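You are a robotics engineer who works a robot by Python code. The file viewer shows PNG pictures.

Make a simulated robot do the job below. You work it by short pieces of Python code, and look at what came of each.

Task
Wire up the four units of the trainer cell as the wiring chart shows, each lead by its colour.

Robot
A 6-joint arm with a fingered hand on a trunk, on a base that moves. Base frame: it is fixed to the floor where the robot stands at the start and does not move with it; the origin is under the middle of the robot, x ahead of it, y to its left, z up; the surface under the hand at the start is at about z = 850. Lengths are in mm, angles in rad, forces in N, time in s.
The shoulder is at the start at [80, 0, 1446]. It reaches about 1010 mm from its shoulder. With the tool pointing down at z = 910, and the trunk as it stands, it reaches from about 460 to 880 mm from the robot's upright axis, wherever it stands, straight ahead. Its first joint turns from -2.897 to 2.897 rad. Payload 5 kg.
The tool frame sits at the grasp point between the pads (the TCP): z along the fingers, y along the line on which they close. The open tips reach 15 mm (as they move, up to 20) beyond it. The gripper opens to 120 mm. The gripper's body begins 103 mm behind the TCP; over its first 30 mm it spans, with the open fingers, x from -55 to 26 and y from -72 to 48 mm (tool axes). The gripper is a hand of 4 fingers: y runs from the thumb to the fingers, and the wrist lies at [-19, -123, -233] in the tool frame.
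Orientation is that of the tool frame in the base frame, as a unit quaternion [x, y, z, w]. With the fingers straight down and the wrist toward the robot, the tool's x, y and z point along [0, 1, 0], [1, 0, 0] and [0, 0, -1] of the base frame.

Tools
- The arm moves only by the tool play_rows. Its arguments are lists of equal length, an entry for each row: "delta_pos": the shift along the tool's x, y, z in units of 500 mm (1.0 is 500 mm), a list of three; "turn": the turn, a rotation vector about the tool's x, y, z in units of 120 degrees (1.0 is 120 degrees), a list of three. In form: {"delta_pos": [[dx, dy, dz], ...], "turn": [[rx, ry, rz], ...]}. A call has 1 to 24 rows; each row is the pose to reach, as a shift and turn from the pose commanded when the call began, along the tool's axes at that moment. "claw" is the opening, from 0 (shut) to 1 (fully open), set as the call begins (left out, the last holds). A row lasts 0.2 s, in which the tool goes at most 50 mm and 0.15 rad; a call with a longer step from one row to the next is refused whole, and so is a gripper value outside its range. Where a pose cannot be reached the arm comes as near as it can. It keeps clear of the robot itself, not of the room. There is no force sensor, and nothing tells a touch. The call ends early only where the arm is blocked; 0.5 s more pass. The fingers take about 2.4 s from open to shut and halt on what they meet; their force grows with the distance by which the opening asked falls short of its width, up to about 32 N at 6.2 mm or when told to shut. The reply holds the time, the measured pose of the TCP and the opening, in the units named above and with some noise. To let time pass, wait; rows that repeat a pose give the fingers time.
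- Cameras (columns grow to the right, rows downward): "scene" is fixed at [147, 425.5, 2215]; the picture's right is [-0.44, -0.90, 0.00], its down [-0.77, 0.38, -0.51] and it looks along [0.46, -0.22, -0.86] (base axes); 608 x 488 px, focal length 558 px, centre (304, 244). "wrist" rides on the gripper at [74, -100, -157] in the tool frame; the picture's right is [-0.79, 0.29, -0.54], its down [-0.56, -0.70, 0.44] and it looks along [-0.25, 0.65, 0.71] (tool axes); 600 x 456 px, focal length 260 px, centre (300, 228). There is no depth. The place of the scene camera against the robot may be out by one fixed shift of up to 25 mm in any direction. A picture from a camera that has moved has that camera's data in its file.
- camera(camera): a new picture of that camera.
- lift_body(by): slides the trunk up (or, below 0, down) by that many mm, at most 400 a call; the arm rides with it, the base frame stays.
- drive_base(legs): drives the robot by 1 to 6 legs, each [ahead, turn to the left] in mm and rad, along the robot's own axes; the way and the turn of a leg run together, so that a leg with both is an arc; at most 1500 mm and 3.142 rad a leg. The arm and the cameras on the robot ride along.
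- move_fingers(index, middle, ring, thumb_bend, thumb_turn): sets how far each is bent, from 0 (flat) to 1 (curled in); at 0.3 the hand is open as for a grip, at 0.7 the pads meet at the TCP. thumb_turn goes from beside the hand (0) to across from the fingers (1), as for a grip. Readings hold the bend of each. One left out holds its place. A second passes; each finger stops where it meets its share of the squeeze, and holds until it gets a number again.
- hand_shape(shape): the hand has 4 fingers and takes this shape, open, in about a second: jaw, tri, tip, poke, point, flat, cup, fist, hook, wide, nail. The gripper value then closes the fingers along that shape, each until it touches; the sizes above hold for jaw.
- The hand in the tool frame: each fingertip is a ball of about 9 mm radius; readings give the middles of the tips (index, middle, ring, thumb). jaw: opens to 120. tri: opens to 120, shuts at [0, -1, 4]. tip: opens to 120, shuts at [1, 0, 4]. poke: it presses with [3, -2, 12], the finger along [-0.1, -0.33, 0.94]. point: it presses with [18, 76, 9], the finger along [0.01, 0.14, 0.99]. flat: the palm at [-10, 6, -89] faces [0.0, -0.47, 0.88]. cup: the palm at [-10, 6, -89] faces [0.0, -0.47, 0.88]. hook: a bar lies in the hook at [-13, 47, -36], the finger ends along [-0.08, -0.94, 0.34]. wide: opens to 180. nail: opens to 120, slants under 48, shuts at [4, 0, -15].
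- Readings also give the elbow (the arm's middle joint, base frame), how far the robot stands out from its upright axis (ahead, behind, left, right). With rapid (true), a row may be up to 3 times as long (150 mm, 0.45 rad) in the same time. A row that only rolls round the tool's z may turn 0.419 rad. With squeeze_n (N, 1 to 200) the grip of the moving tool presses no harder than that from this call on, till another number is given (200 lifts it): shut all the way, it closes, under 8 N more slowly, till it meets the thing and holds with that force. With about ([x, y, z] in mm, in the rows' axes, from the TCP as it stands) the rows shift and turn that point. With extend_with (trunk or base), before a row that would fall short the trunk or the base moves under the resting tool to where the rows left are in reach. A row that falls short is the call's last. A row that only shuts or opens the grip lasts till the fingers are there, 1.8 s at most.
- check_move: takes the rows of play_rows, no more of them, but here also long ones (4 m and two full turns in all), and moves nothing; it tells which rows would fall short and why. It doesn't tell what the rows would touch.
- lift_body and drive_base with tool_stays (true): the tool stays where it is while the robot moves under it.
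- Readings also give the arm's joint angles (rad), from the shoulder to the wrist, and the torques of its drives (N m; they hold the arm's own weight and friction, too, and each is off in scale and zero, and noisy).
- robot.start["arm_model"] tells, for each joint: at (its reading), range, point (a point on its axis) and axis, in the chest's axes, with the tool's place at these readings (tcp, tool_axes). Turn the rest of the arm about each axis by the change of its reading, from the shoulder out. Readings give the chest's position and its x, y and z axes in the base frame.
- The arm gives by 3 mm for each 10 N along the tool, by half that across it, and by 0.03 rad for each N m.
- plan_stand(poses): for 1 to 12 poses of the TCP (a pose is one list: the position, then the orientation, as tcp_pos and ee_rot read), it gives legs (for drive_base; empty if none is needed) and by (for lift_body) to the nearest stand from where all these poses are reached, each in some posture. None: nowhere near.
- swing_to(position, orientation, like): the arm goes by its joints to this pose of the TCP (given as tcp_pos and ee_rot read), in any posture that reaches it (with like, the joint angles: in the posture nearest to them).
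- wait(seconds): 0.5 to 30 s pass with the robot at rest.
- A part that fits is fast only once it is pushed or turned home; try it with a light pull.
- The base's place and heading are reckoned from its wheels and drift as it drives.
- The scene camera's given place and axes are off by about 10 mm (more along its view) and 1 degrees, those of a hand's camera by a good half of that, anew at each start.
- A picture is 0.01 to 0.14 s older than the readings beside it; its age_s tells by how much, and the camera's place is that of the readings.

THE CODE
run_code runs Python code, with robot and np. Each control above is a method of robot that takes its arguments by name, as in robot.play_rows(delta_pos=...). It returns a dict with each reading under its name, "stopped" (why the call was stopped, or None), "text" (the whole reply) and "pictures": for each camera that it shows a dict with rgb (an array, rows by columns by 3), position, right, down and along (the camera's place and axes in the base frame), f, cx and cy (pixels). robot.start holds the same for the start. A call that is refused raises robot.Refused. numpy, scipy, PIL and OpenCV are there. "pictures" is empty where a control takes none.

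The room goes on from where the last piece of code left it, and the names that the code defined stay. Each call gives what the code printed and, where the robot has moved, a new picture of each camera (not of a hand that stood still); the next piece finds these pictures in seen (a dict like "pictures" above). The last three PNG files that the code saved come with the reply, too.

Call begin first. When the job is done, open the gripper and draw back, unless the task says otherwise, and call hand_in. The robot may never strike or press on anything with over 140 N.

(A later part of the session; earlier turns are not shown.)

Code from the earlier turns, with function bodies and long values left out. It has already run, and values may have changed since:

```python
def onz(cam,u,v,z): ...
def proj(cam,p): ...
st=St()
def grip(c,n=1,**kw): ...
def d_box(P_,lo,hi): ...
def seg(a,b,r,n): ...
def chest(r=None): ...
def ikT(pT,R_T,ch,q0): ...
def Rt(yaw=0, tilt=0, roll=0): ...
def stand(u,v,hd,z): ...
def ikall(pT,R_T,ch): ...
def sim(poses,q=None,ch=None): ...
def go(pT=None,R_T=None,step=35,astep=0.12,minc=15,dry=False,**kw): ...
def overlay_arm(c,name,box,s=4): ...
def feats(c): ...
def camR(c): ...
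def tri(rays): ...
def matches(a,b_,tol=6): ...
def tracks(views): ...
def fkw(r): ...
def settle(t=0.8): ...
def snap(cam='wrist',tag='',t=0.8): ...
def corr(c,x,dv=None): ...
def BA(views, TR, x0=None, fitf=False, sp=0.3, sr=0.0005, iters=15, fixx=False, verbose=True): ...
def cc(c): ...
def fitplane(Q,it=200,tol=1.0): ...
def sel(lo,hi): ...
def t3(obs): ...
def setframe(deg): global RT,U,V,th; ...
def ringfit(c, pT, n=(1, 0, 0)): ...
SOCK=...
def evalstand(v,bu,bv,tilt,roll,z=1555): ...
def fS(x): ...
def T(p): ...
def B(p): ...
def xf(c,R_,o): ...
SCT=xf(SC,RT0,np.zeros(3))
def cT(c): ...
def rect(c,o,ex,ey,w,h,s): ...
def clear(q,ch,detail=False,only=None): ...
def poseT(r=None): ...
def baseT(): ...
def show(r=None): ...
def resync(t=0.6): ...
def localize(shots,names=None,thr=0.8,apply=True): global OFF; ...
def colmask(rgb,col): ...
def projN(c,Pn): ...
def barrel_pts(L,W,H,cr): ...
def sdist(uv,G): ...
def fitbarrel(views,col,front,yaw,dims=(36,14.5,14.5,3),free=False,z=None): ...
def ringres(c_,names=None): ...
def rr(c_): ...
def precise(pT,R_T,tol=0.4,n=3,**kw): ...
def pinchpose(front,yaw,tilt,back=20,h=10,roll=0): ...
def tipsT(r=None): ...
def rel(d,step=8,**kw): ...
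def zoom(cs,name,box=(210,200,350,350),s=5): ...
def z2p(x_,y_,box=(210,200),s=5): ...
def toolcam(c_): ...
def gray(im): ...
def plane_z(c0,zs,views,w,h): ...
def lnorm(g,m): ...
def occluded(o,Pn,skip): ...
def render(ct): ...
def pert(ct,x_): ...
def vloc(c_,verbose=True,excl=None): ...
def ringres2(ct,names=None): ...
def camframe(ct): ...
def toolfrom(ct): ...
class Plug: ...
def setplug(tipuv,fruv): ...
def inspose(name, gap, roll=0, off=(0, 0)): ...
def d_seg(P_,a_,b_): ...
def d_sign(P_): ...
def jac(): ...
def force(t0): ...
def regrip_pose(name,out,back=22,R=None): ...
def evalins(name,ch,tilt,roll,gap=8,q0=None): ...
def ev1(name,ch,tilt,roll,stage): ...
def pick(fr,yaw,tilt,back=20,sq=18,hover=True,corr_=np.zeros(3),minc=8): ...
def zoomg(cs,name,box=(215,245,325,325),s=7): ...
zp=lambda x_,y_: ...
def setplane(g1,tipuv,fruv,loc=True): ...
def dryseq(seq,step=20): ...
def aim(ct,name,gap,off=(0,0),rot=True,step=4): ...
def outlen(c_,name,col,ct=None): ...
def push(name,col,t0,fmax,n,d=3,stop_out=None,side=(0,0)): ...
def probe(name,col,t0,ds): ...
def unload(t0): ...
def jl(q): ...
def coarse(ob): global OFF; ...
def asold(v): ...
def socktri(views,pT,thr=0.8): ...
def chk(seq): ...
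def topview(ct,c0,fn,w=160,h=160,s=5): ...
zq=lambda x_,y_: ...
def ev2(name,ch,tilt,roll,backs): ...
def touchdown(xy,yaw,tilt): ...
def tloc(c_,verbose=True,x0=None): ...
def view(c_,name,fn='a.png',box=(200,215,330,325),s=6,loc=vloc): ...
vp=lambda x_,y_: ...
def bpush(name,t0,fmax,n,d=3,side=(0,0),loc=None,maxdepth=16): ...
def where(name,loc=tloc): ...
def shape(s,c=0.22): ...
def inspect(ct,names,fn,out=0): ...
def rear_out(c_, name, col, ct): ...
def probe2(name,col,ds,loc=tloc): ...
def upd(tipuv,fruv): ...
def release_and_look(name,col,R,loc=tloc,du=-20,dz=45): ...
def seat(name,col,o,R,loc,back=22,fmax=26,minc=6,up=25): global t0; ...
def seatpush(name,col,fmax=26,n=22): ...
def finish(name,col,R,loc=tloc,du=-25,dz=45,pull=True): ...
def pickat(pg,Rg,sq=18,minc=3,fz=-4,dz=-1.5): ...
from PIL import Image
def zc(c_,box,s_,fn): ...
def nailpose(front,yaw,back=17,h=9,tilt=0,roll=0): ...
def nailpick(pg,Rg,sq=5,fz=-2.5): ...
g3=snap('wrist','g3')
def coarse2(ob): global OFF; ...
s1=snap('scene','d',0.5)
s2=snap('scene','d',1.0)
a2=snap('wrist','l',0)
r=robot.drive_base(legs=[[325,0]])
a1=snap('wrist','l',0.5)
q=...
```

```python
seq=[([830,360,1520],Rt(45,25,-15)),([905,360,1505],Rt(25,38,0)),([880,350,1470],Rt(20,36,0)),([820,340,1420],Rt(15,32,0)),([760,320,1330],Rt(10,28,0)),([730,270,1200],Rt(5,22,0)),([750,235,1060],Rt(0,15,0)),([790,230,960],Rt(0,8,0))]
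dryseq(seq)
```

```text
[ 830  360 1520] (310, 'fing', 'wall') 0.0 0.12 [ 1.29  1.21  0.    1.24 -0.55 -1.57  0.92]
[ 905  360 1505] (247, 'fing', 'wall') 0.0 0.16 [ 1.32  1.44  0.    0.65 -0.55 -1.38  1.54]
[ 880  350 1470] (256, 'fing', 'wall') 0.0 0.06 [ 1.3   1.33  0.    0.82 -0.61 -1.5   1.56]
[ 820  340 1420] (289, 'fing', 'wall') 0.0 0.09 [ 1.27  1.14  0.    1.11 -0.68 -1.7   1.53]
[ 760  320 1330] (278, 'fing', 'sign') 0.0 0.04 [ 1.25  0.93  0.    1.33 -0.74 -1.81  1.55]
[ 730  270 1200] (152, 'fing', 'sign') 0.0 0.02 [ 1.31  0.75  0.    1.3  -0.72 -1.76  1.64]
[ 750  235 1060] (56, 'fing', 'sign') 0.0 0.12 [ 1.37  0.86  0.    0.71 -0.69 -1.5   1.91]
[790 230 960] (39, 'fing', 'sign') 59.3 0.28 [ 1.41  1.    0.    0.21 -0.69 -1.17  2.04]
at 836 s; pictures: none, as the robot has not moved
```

```python
go(*seq[0],step=12,astep=0.06);go([895,355,1512],Rt(25,38,0),step=8,astep=0.05);s1=snap('scene','d',1.0);b1=snap('wrist','l',0)
go([890,350,1485],Rt(22,37,0),step=6);go([860,345,1450],Rt(20,35,0),step=8)
for p_,R_ in seq[3:5]: go(p_,R_,step=10,astep=0.05)
s2=snap('scene','d',0.5);b2=snap('wrist','l',0);print(st.r['grip_width'],st.r['fingertips'])
zoomg([a1,b1,b2],'a.png',(225,225,345,345),5);Image.fromarray(s1['rgb']).save('b.png')
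```

```text
8.2 [[5.9, 10.9, -14.9], [-10.4, -2.3, -69.1], [-33.0, -5.5, -78.1], [2.6, -16.8, -16.4]]
at 855 s; pictures: scene, wrist, a.png, b.png
```

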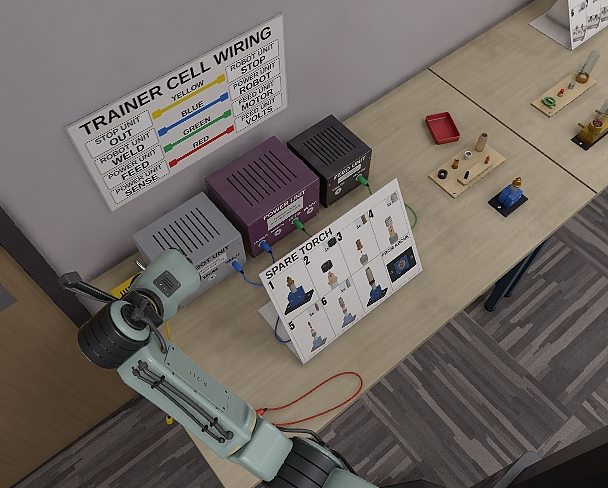

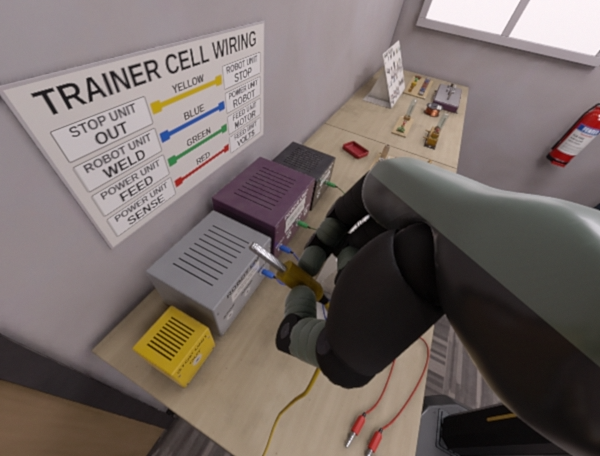

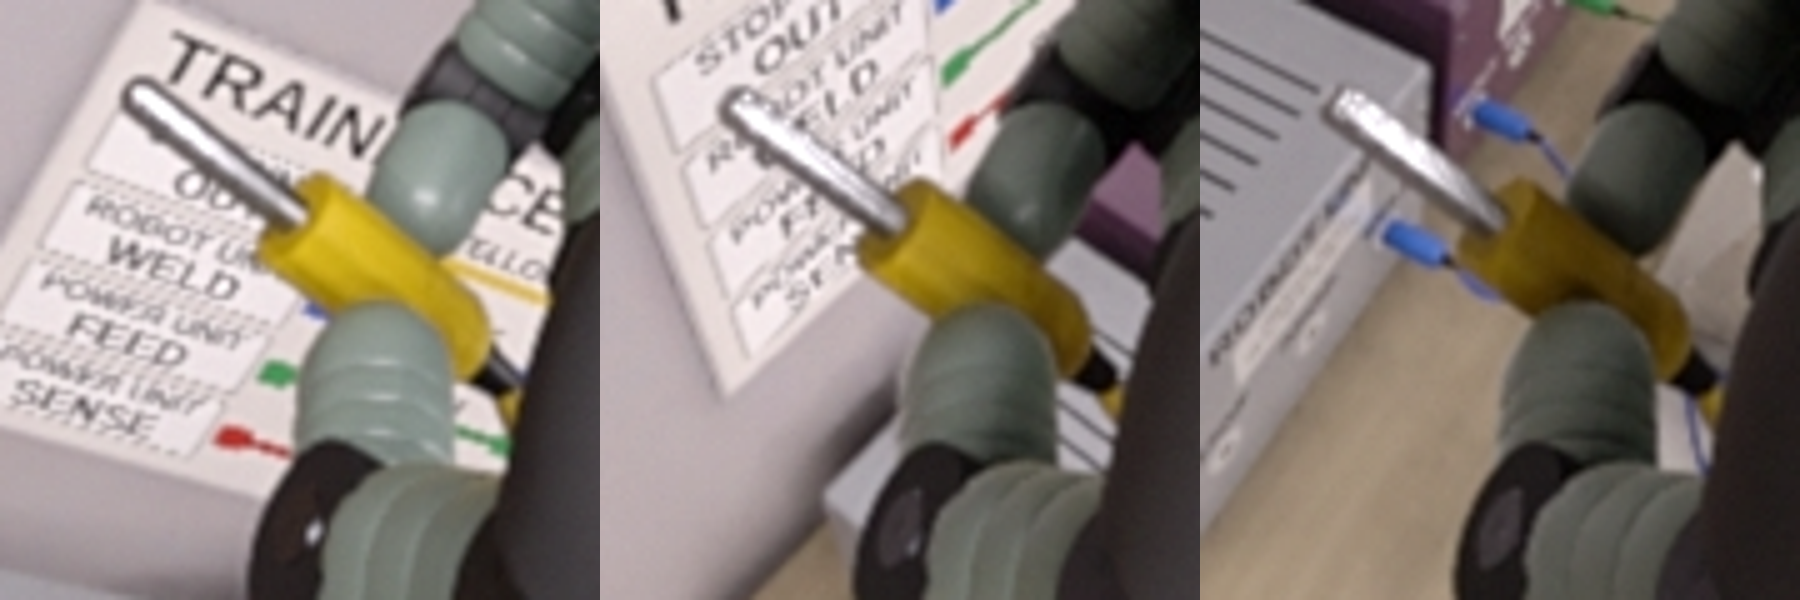

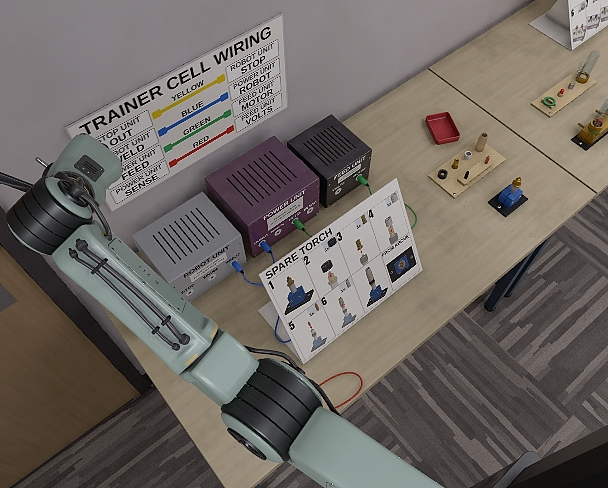

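```python
zc(s2,(100,300,260,470),6,'a.png');zc(b2,(150,330,420,456),5,'b.png')
for z_ in(856,800,750): print(z_,onz(SCT,169,421,z_))
print([onz(SCT,x_,y_,850).round() for x_,y_ in[(88,285),(225,487),(150,377)]],poseT()[0])
```

```text
856 [703.66 452.52 856.  ]
800 [722.71 454.81 800.  ]
750 [739.73 456.85 750.  ]
[array([1154.,  429.,  850.]), array([502., 433., 850.]), array([827., 432., 850.])] [ 759.26  320.23 1330.75]
at 855 s; pictures: a.png, b.png
```

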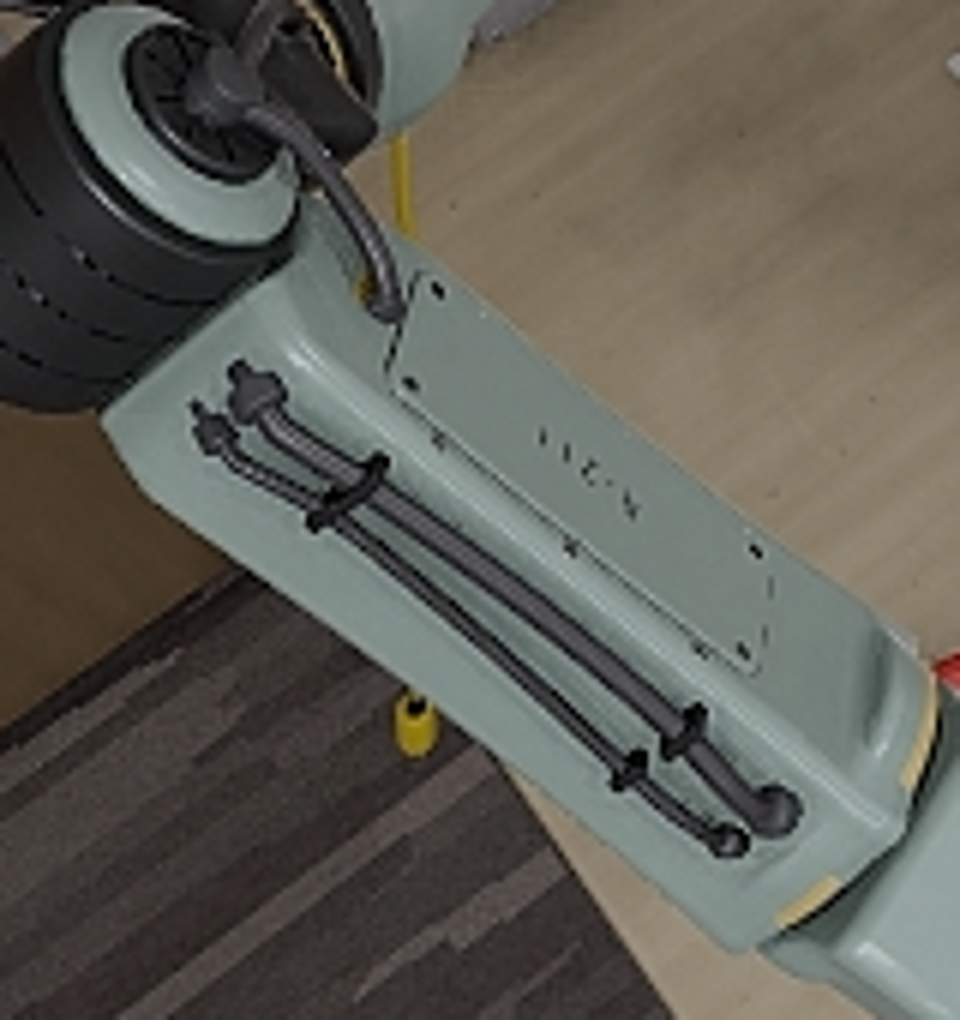

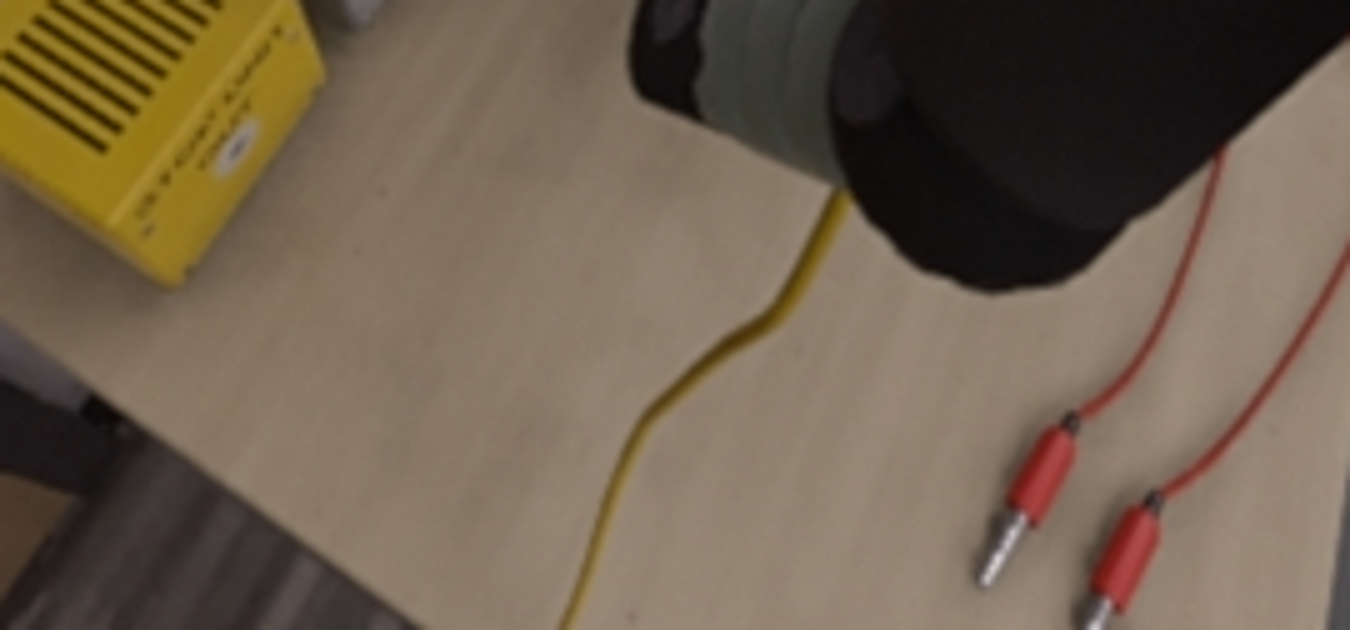

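```python
seq=[([790,330,1380],Rt(10,33,18)),([820,320,1440],Rt(10,36,25)),([850,300,1478],Rt(10,38,25)),([870,250,1470],Rt(10,38,25))]
dryseq(seq)
go(*seq[0],step=6,astep=0.03);b1=snap('wrist','l',0.5);s1=snap('scene','d',0)
go(*seq[1],step=6,astep=0.03);b2=snap('wrist','l',0.5);print(st.r['grip_width'],st.r['fingertips'])
Image.fromarray(np.hstack([b1['rgb'],b2['rgb']])).resize((1800,684)).save('b.png')
```

```text
[ 790  330 1380] (284, 'fing', 'sign') 0.0 0.08 [ 1.35  1.05  0.    1.29 -0.42 -1.85  1.69]
[ 820  320 1440] (314, 'fing', 'sign') 0.0 0.04 [ 1.41  1.19  0.    1.16 -0.29 -1.84  1.76]
[ 850  300 1478] (309, 'fing', 'wall') 0.0 0.06 [ 1.44  1.31  0.    1.   -0.28 -1.76  1.77]
[ 870  250 1470] (289, 'fing', 'wall') 0.0 0.04 [ 1.52  1.33  0.    0.91 -0.23 -1.68  1.73]
8.3 [[5.2, 11.8, -14.4], [-10.4, -2.3, -69.1], [-33.0, -5.5, -78.1], [3.8, -16.9, -15.5]]
at 865 s; pictures: scene, wrist, b.png
```

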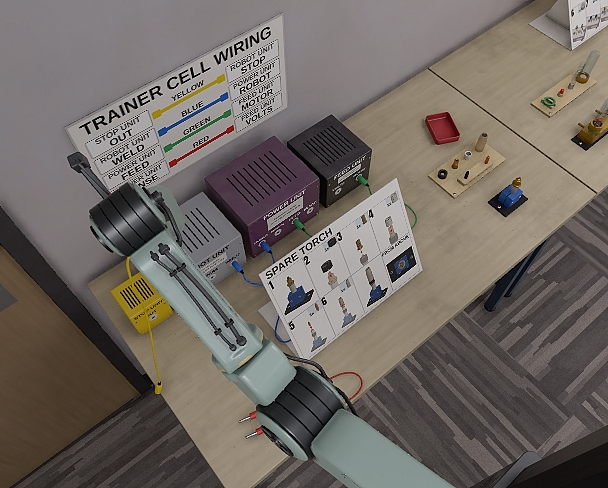

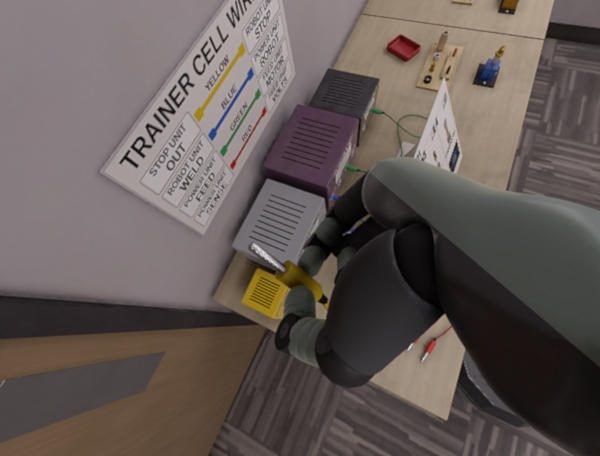

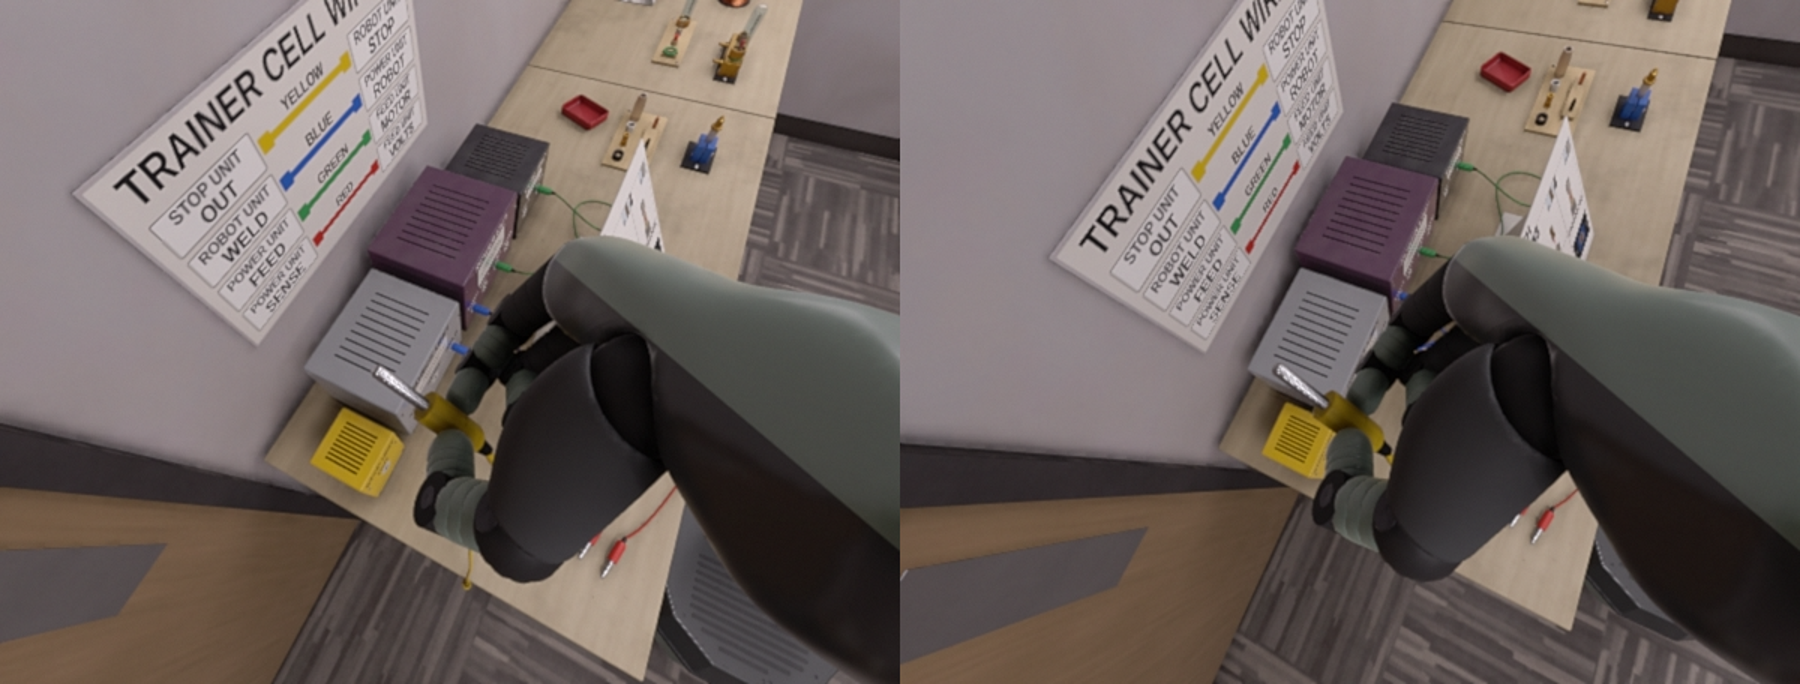

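```python
ss=[snap('scene','d',0)]
for p_ in([835,310,1460],[850,295,1472],[865,265,1468]):
    go(p_,Rt(10,38,25),step=4,astep=0.02);ss.append(snap('scene','d',0.5))
Image.fromarray(np.hstack([k['rgb'][290:420,110:210] for k in ss])).resize((2000,650),Image.BICUBIC).save('b.png');print(st.r['grip_width'])
```

```text
8.3
at 873 s; pictures: scene, wrist, b.png
```

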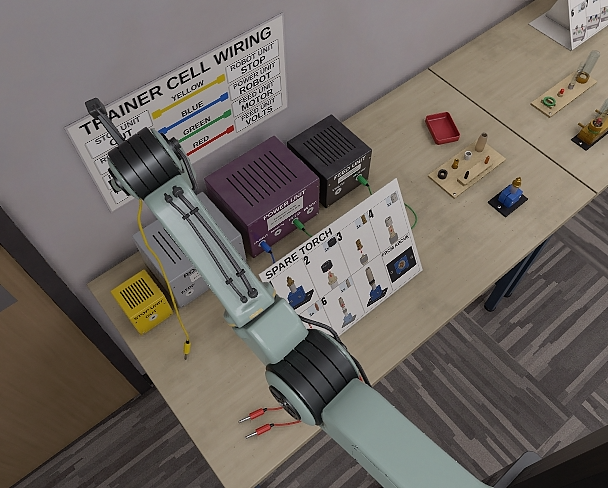

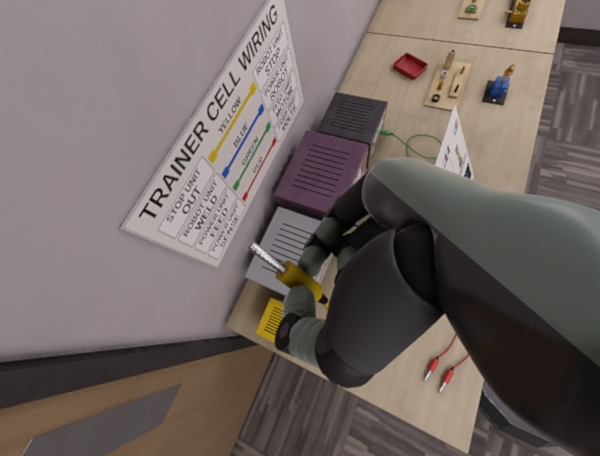

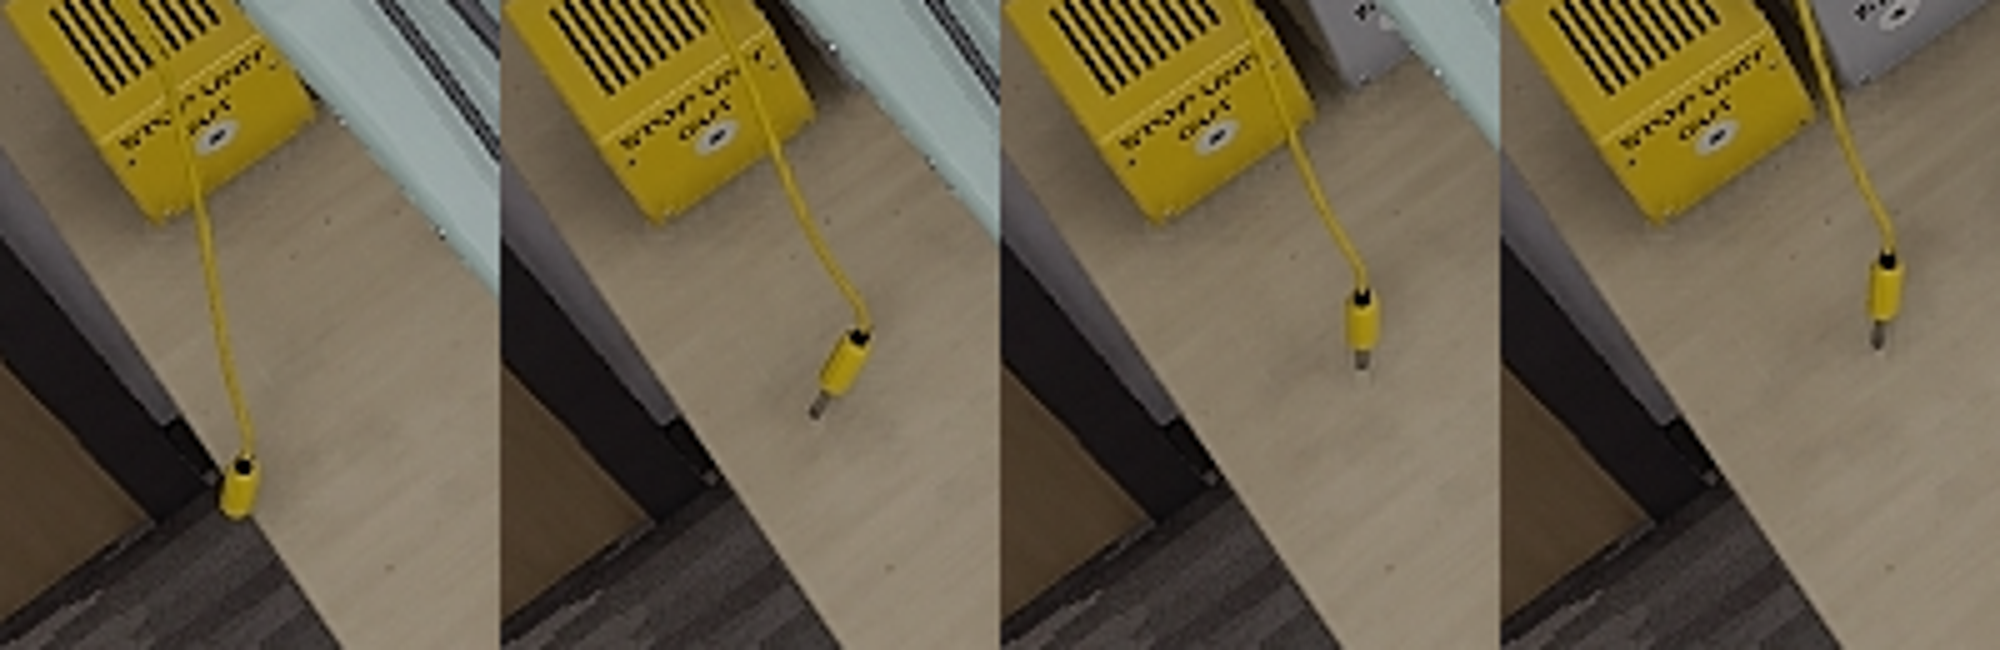

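```python
print(onz(SCT,185.4,359.6,852))
ss=[]
for p_,tl_ in(([880,225,1464],38),([865,200,1458],38),([830,200,1440],36),([795,205,1410],34)):
    go(p_,Rt(10,tl_,25),step=4,astep=0.02);ss.append(snap('scene','d',0.5))
Image.fromarray(np.hstack([k['rgb'][280:410,140:240] for k in ss])).resize((2000,650),Image.BICUBIC).save('b.png');print(st.r['grip_width'])
```

```text
[807.87 339.74 852.  ]
8.6
at 885 s; pictures: scene, wrist, b.png
```

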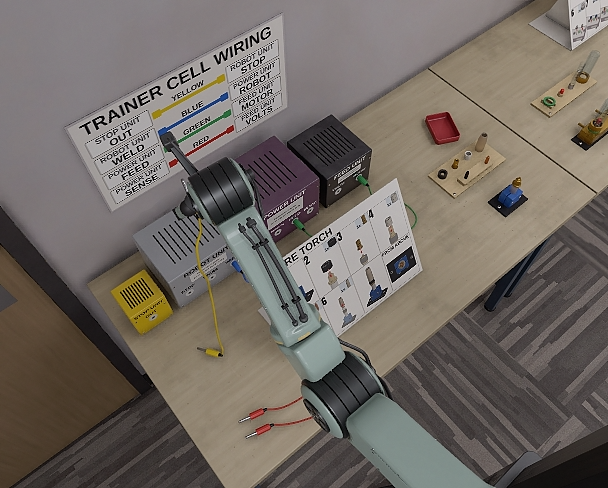

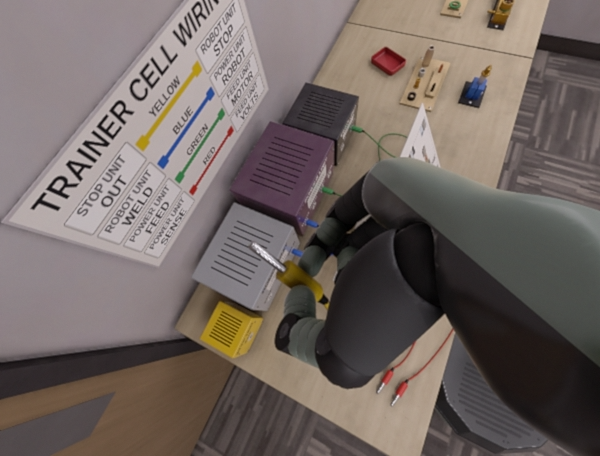

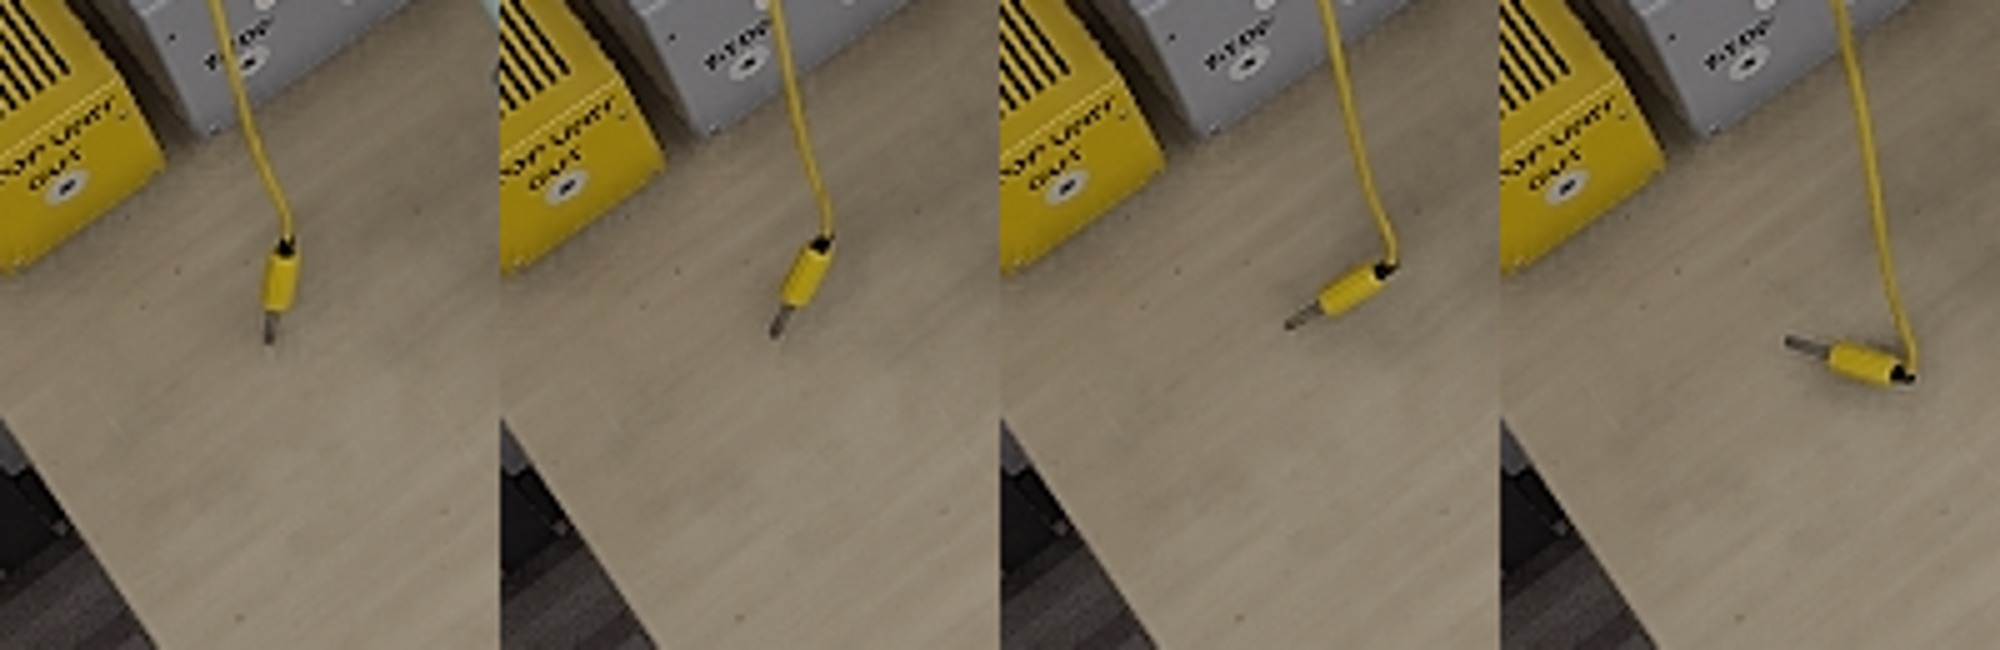

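```python
seq=[([760,210,1365],Rt(10,32,20)),([735,220,1310],Rt(10,30,15)),([725,230,1250],Rt(8,27,10)),([735,235,1190],Rt(6,24,5))]
dryseq(seq)
ss=[]
for p_,R_ in seq:
    go(p_,R_,step=6,astep=0.03);ss.append(snap('scene','d',0.5))
Image.fromarray(np.hstack([k['rgb'][290:450,150:275] for k in ss])).resize((2000,640),Image.BICUBIC).save('b.png');print(st.r['grip_width'])
```

```text
[ 760  210 1365] (252, 'fing', 'sign') 0.0 0.05 [ 1.55  0.94  0.    1.51 -0.3  -1.93  1.54]
[ 735  220 1310] (206, 'fing', 'sign') 0.0 0.03 [ 1.49  0.81  0.    1.59 -0.4  -1.89  1.5 ]
[ 725  230 1250] (160, 'fing', 'sign') 0.0 0.03 [ 1.44  0.73  0.    1.55 -0.51 -1.82  1.53]
[ 735  235 1190] (116, 'fing', 'sign') 0.0 0.05 [ 1.4   0.71  0.    1.38 -0.61 -1.72  1.61]
8.4
at 899 s; pictures: scene, wrist, b.png
```

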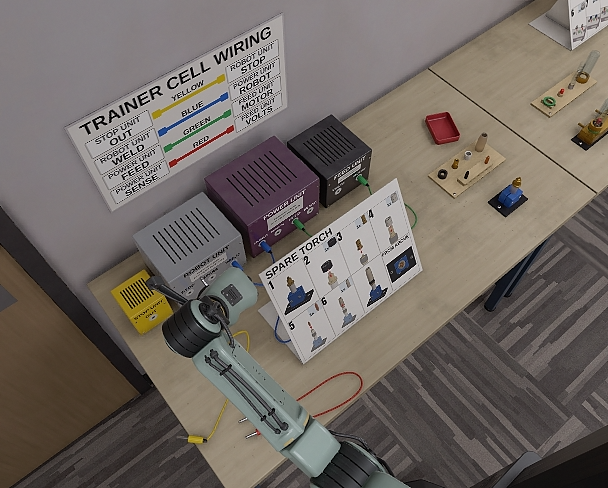

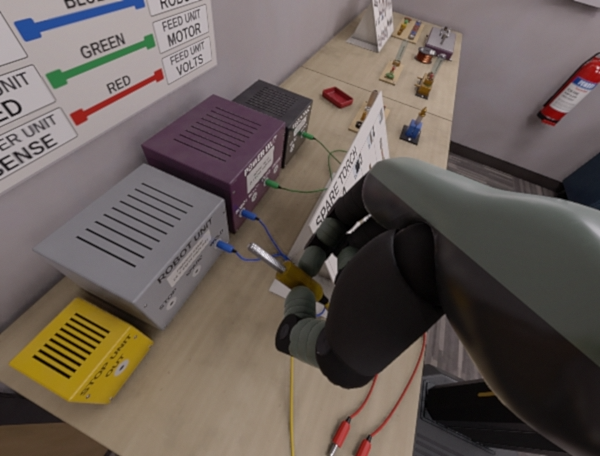

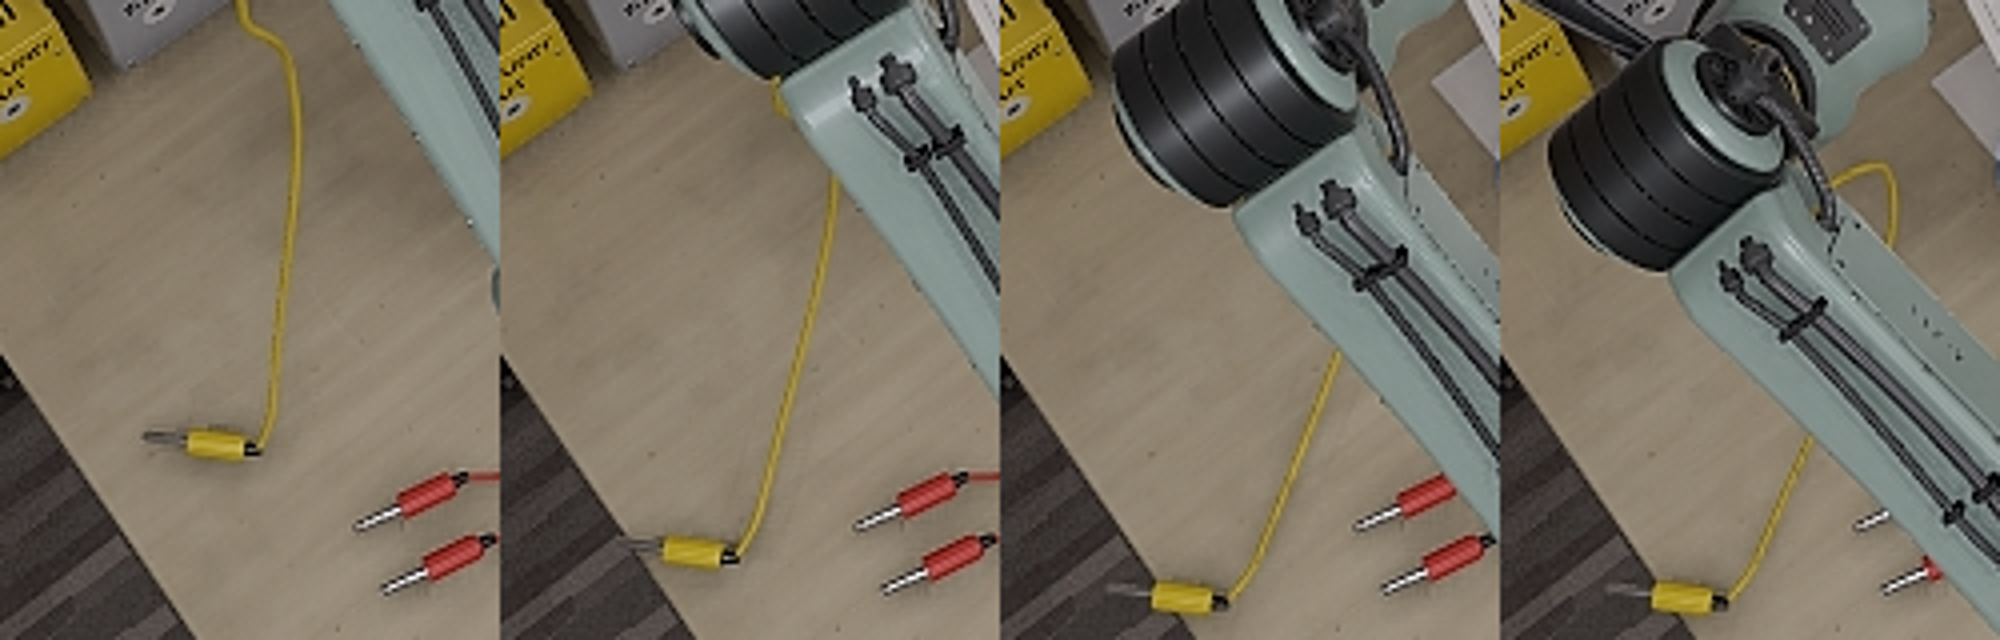

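```python
seq=[([800,205,1230],Rt(3,30,10)),([860,175,1265],Rt(0,34,15)),([900,150,1285],Rt(0,36,15)),([925,130,1290],Rt(0,38,15))]
dryseq(seq)
ss=[]
for p_,R_ in seq:
    go(p_,R_,step=6,astep=0.03);ss.append(snap('scene','d',0.5))
Image.fromarray(np.hstack([k['rgb'][290:450,150:275] for k in ss])).resize((2000,640),Image.BICUBIC).save('b.png');print(st.r['grip_width'])
```

```text
[ 800  205 1230] (116, 'fing', 'sign') 0.0 0.04 [ 1.48  0.86  0.    1.19 -0.52 -1.61  1.71]
[ 860  175 1265] (135, 'fing', 'sign') 0.0 0.08 [ 1.54  1.04  0.    0.91 -0.45 -1.47  1.83]
[ 900  150 1285] (172, 'fing', 'sign') 0.0 0.12 [ 1.57  1.21  0.    0.61 -0.45 -1.3   1.88]
[ 925  130 1290] (200, 'fing', 'sign') 3.5 0.24 [ 1.6   1.39  0.    0.21 -0.49 -1.07  1.99]
NOT MOVED (196, 'fing', 'sign') 3.3 0.16 [ 1.6   1.39  0.    0.21 -0.49 -1.07  1.99]
Traceback (most recent call last):
  File "code137", line 5, in <module>
    go(p_,R_,step=6,astep=0.03);ss.append(snap('scene','d',0.5))
    ~~^^^^^^^^^^^^^^^^^^^^^^^^^
  File "code6", line 16, in go
    if not dry: raise RuntimeError('unsafe')
                ^^^^^^^^^^^^^^^^^^^^^^^^^^^^
RuntimeError: unsafe
at 910 s; pictures: scene, wrist
```

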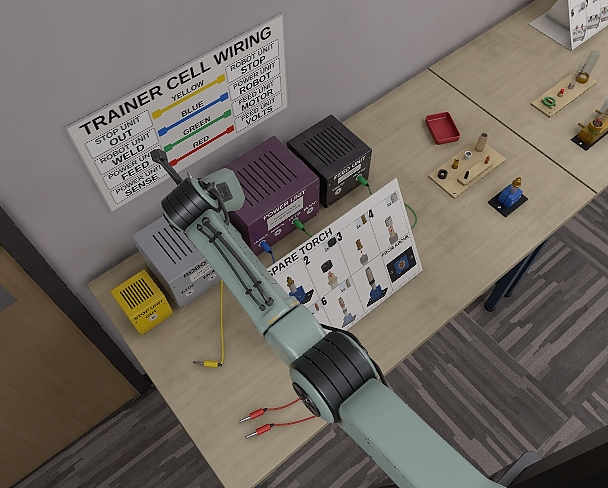

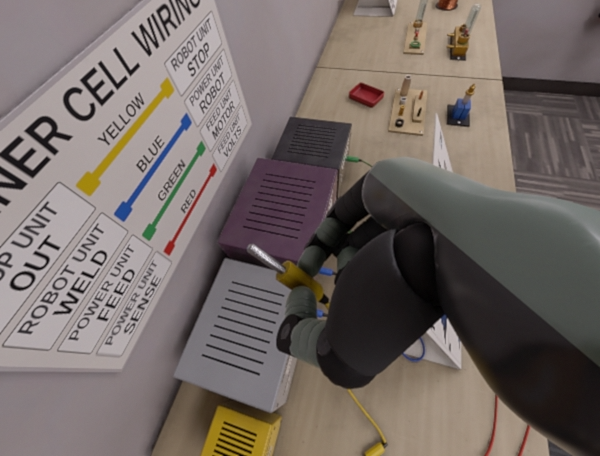

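```python
go([885,155,1270],Rt(0,34,15),step=5,astep=0.03)
hd0=baseT()[1];r=robot.drive_base(legs=[[0,float(np.radians(-hd0))]],tool_stays=True);print(r['stopped']);resync();print(poseT()[0],baseT(),st.r['joint angles'],st.r['grip_width'])
w=snap('wrist','l',0);print({k:proj(cT(w),SOCK[k]).round() for k in SOCK})
```

```text
None
[ 885.5   123.15 1270.15] (array([ 18.47, 131.49]), np.float64(-1.8191417200558933)) [-0.147, 0.894, 0.0, 1.244, -0.489, -1.674, 1.822] 7.8
{'OUT': array([253., 472.]), 'STOP': array([272., 395.]), 'SPARE': array([283., 354.]), 'WELD': array([292., 318.]), 'ROBOT': array([303., 275.]), 'REMOTE': array([308., 253.]), 'FEED': array([314., 231.]), 'SENSE': array([319., 212.]), 'VOLTS': array([327., 180.]), 'MOTOR': array([332., 159.])}
at 926 s; pictures: scene, wrist
```

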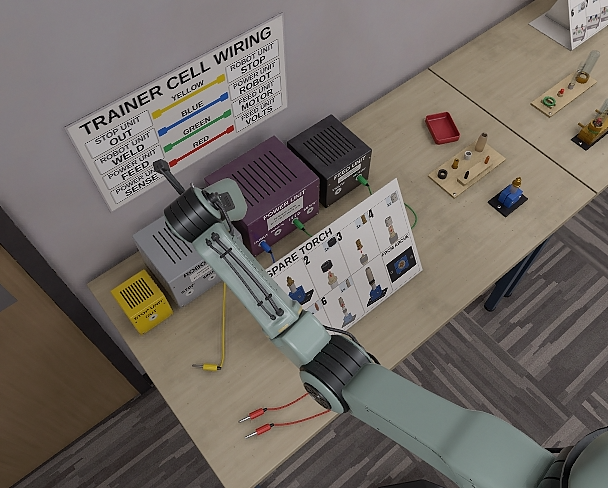

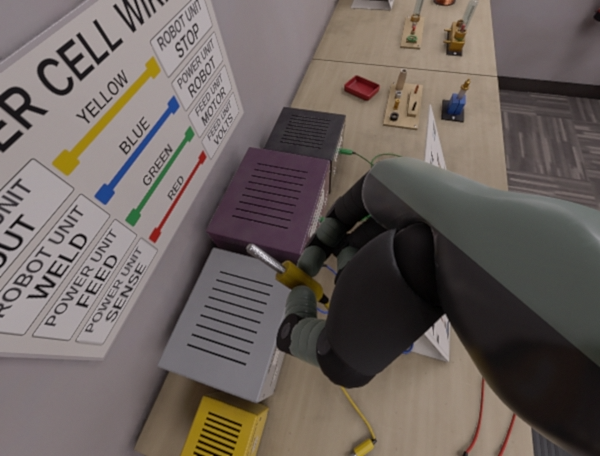

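```python
r=robot.drive_base(legs=[[155,0]],tool_stays=True);print(r['stopped']);resync();print(poseT()[0],baseT(),st.r['joint angles'],st.r['grip_width'])
ss=[]
for p_,R_ in [([885,130,1230],Rt(0,30,10)),([885,150,1180],Rt(0,26,5)),([870,190,1130],Rt(0,20,0))]:
    go(p_,R_,step=6,astep=0.03);ss.append(snap('scene','d',0.5))
Image.fromarray(np.hstack([k['rgb'][290:450,150:275] for k in ss])).resize((1500,640),Image.BICUBIC).save('b.png');print(st.r['grip_width'])
w=snap('wrist','l',0);print({k:proj(cT(w),SOCK[k]).round() for k in SOCK});Image.fromarray(w['rgb']).resize((1200,912),Image.BICUBIC).save('a.png')
```

```text
None
[ 885.33  126.28 1270.35] (array([167.49, 121.82]), np.float64(-1.7618459405428109)) [-0.192, 0.581, 0.0, 1.895, -0.559, -1.986, 1.679] 9.1
8.5
{'OUT': array([143., 491.]), 'STOP': array([201., 376.]), 'SPARE': array([226., 326.]), 'WELD': array([246., 286.]), 'ROBOT': array([268., 244.]), 'REMOTE': array([278., 224.]), 'FEED': array([287., 205.]), 'SENSE': array([295., 190.]), 'VOLTS': array([307., 166.]), 'MOTOR': array([314., 151.])}
at 939 s; pictures: scene, wrist, b.png, a.png
```

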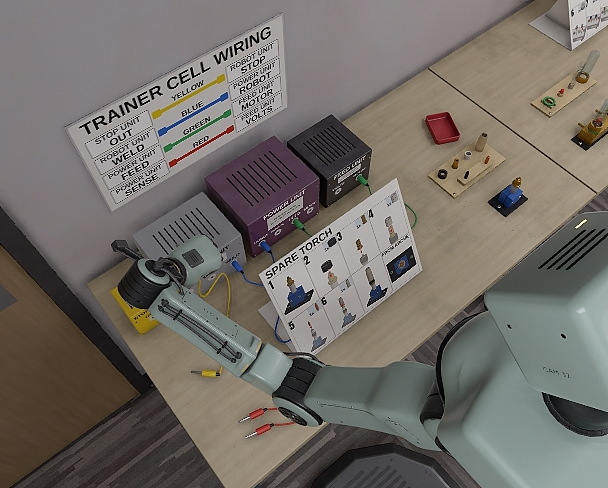

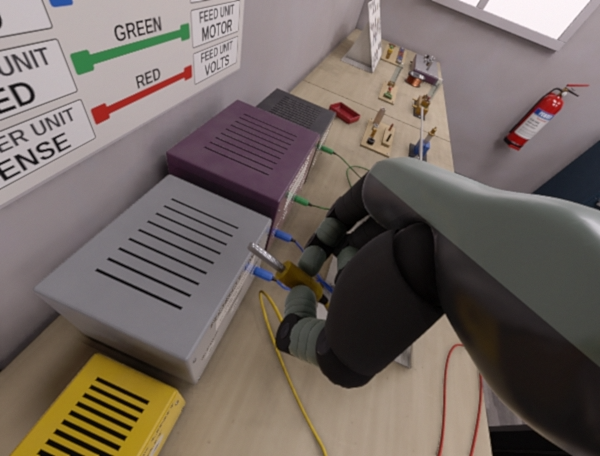

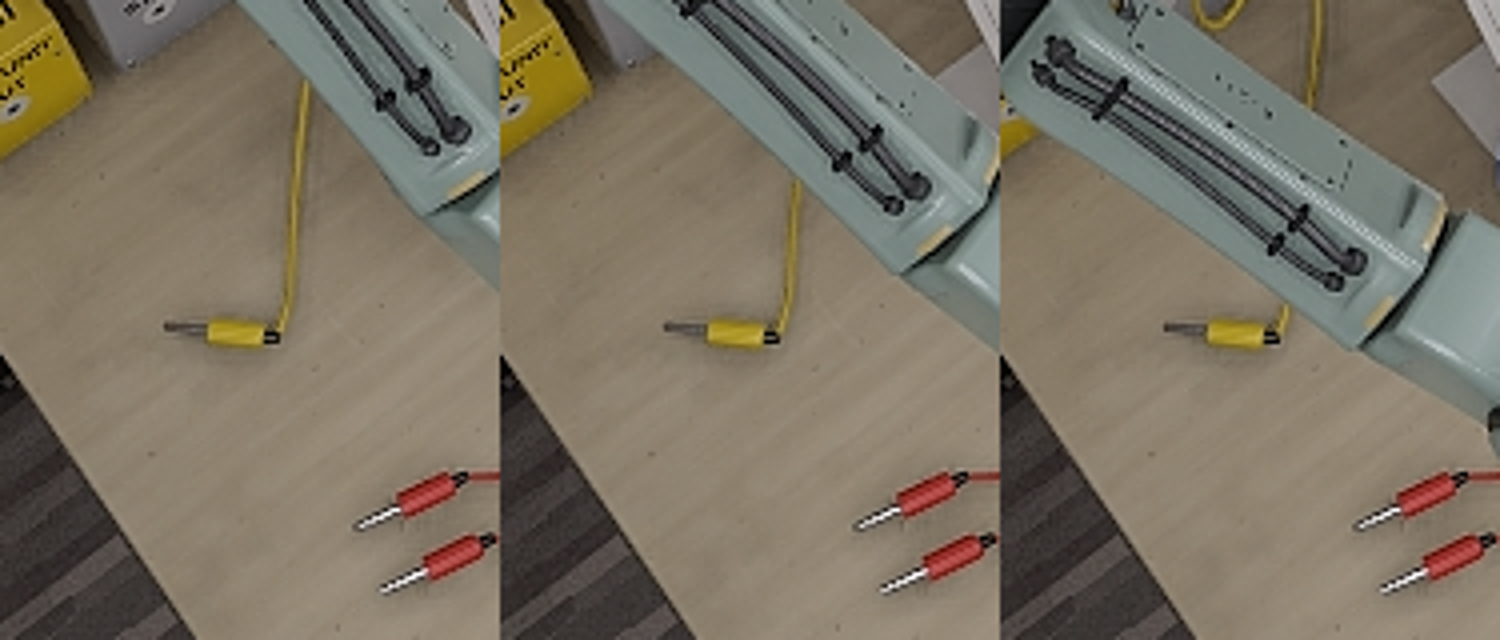

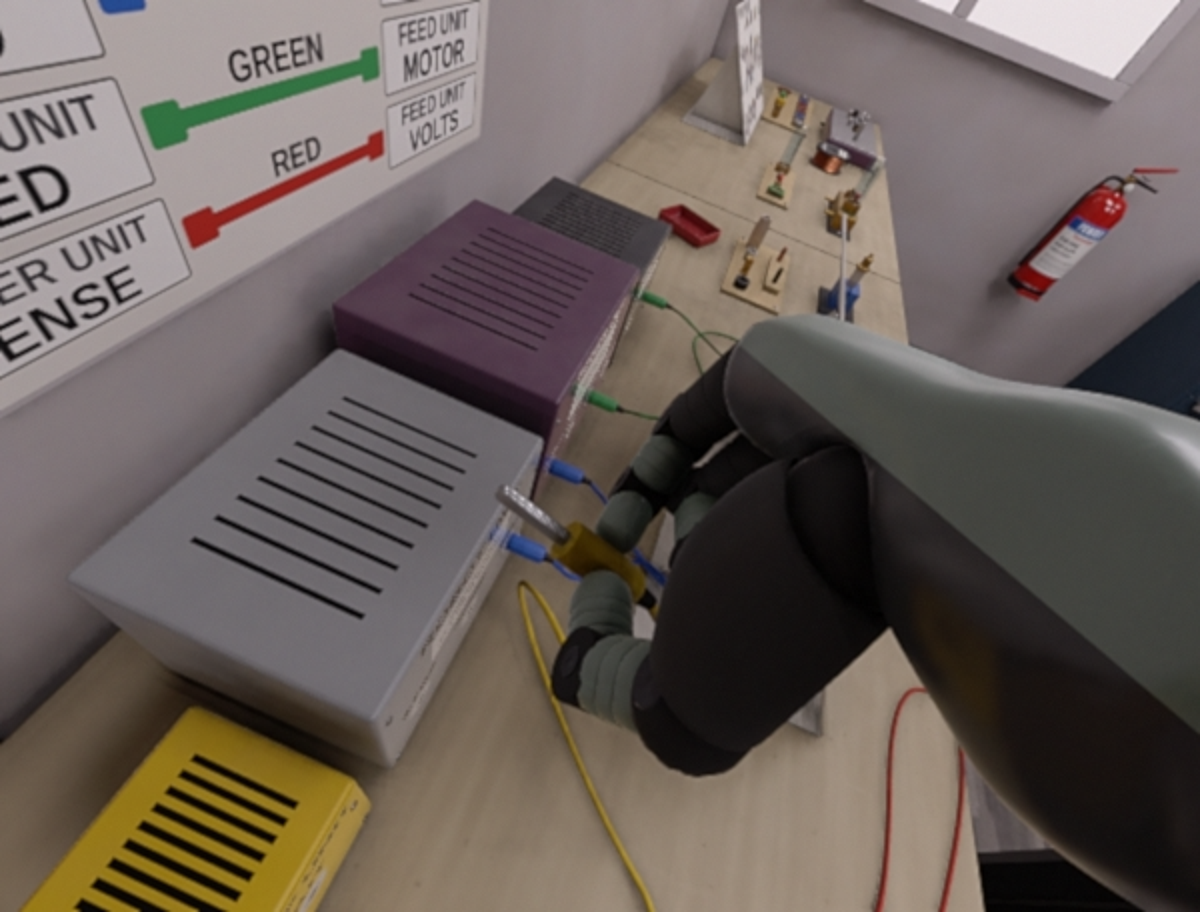

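```python
coarse2([('WELD',w,(250,269)),('ROBOT',w,(271.5,232.5)),('FEED',w,(290.5,197.5)),('MOTOR',w,(319,147.5)),('OUT',w,(158.5,443))]);print(poseT()[0],baseT())
ss=[]
for p_,R_ in [([840,245,1070],Rt(0,14,0)),([820,255,1000],Rt(0,8,0))]:
    go(p_,R_,step=6,astep=0.03);ss.append(snap('wrist','d',0.5))
localize(ss,thr=.75);print(poseT()[0],baseT())
Image.fromarray(np.hstack([k['rgb'] for k in ss])).resize((1800,684),Image.BICUBIC).save('b.png');print(st.r['grip_width'])
```

```text
coarse [ 11.76 -33.73  -3.23] -1.0793974700675613 [ 1.98 -0.44  0.73 -1.37  0.62 -1.16 -0.79 -1.16 -1.23  0.98]
[ 861.25  223.39 1134.18] (array([161.04, 142.83]), np.float64(-0.6824484704752516))
loc n 2 ['OUT', 'STOP'] shift [-0.83  1.65  1.01] deg -0.93 rms px 0.1
loc n 2 ['OUT', 'STOP'] shift [-0.08  0.02  0.25] deg -0.04 rms px 0.03
[820.81 250.41 998.13] (array([164.19, 127.98]), np.float64(0.2850382969706239))
8.5
at 946 s; pictures: scene, wrist, b.png
```

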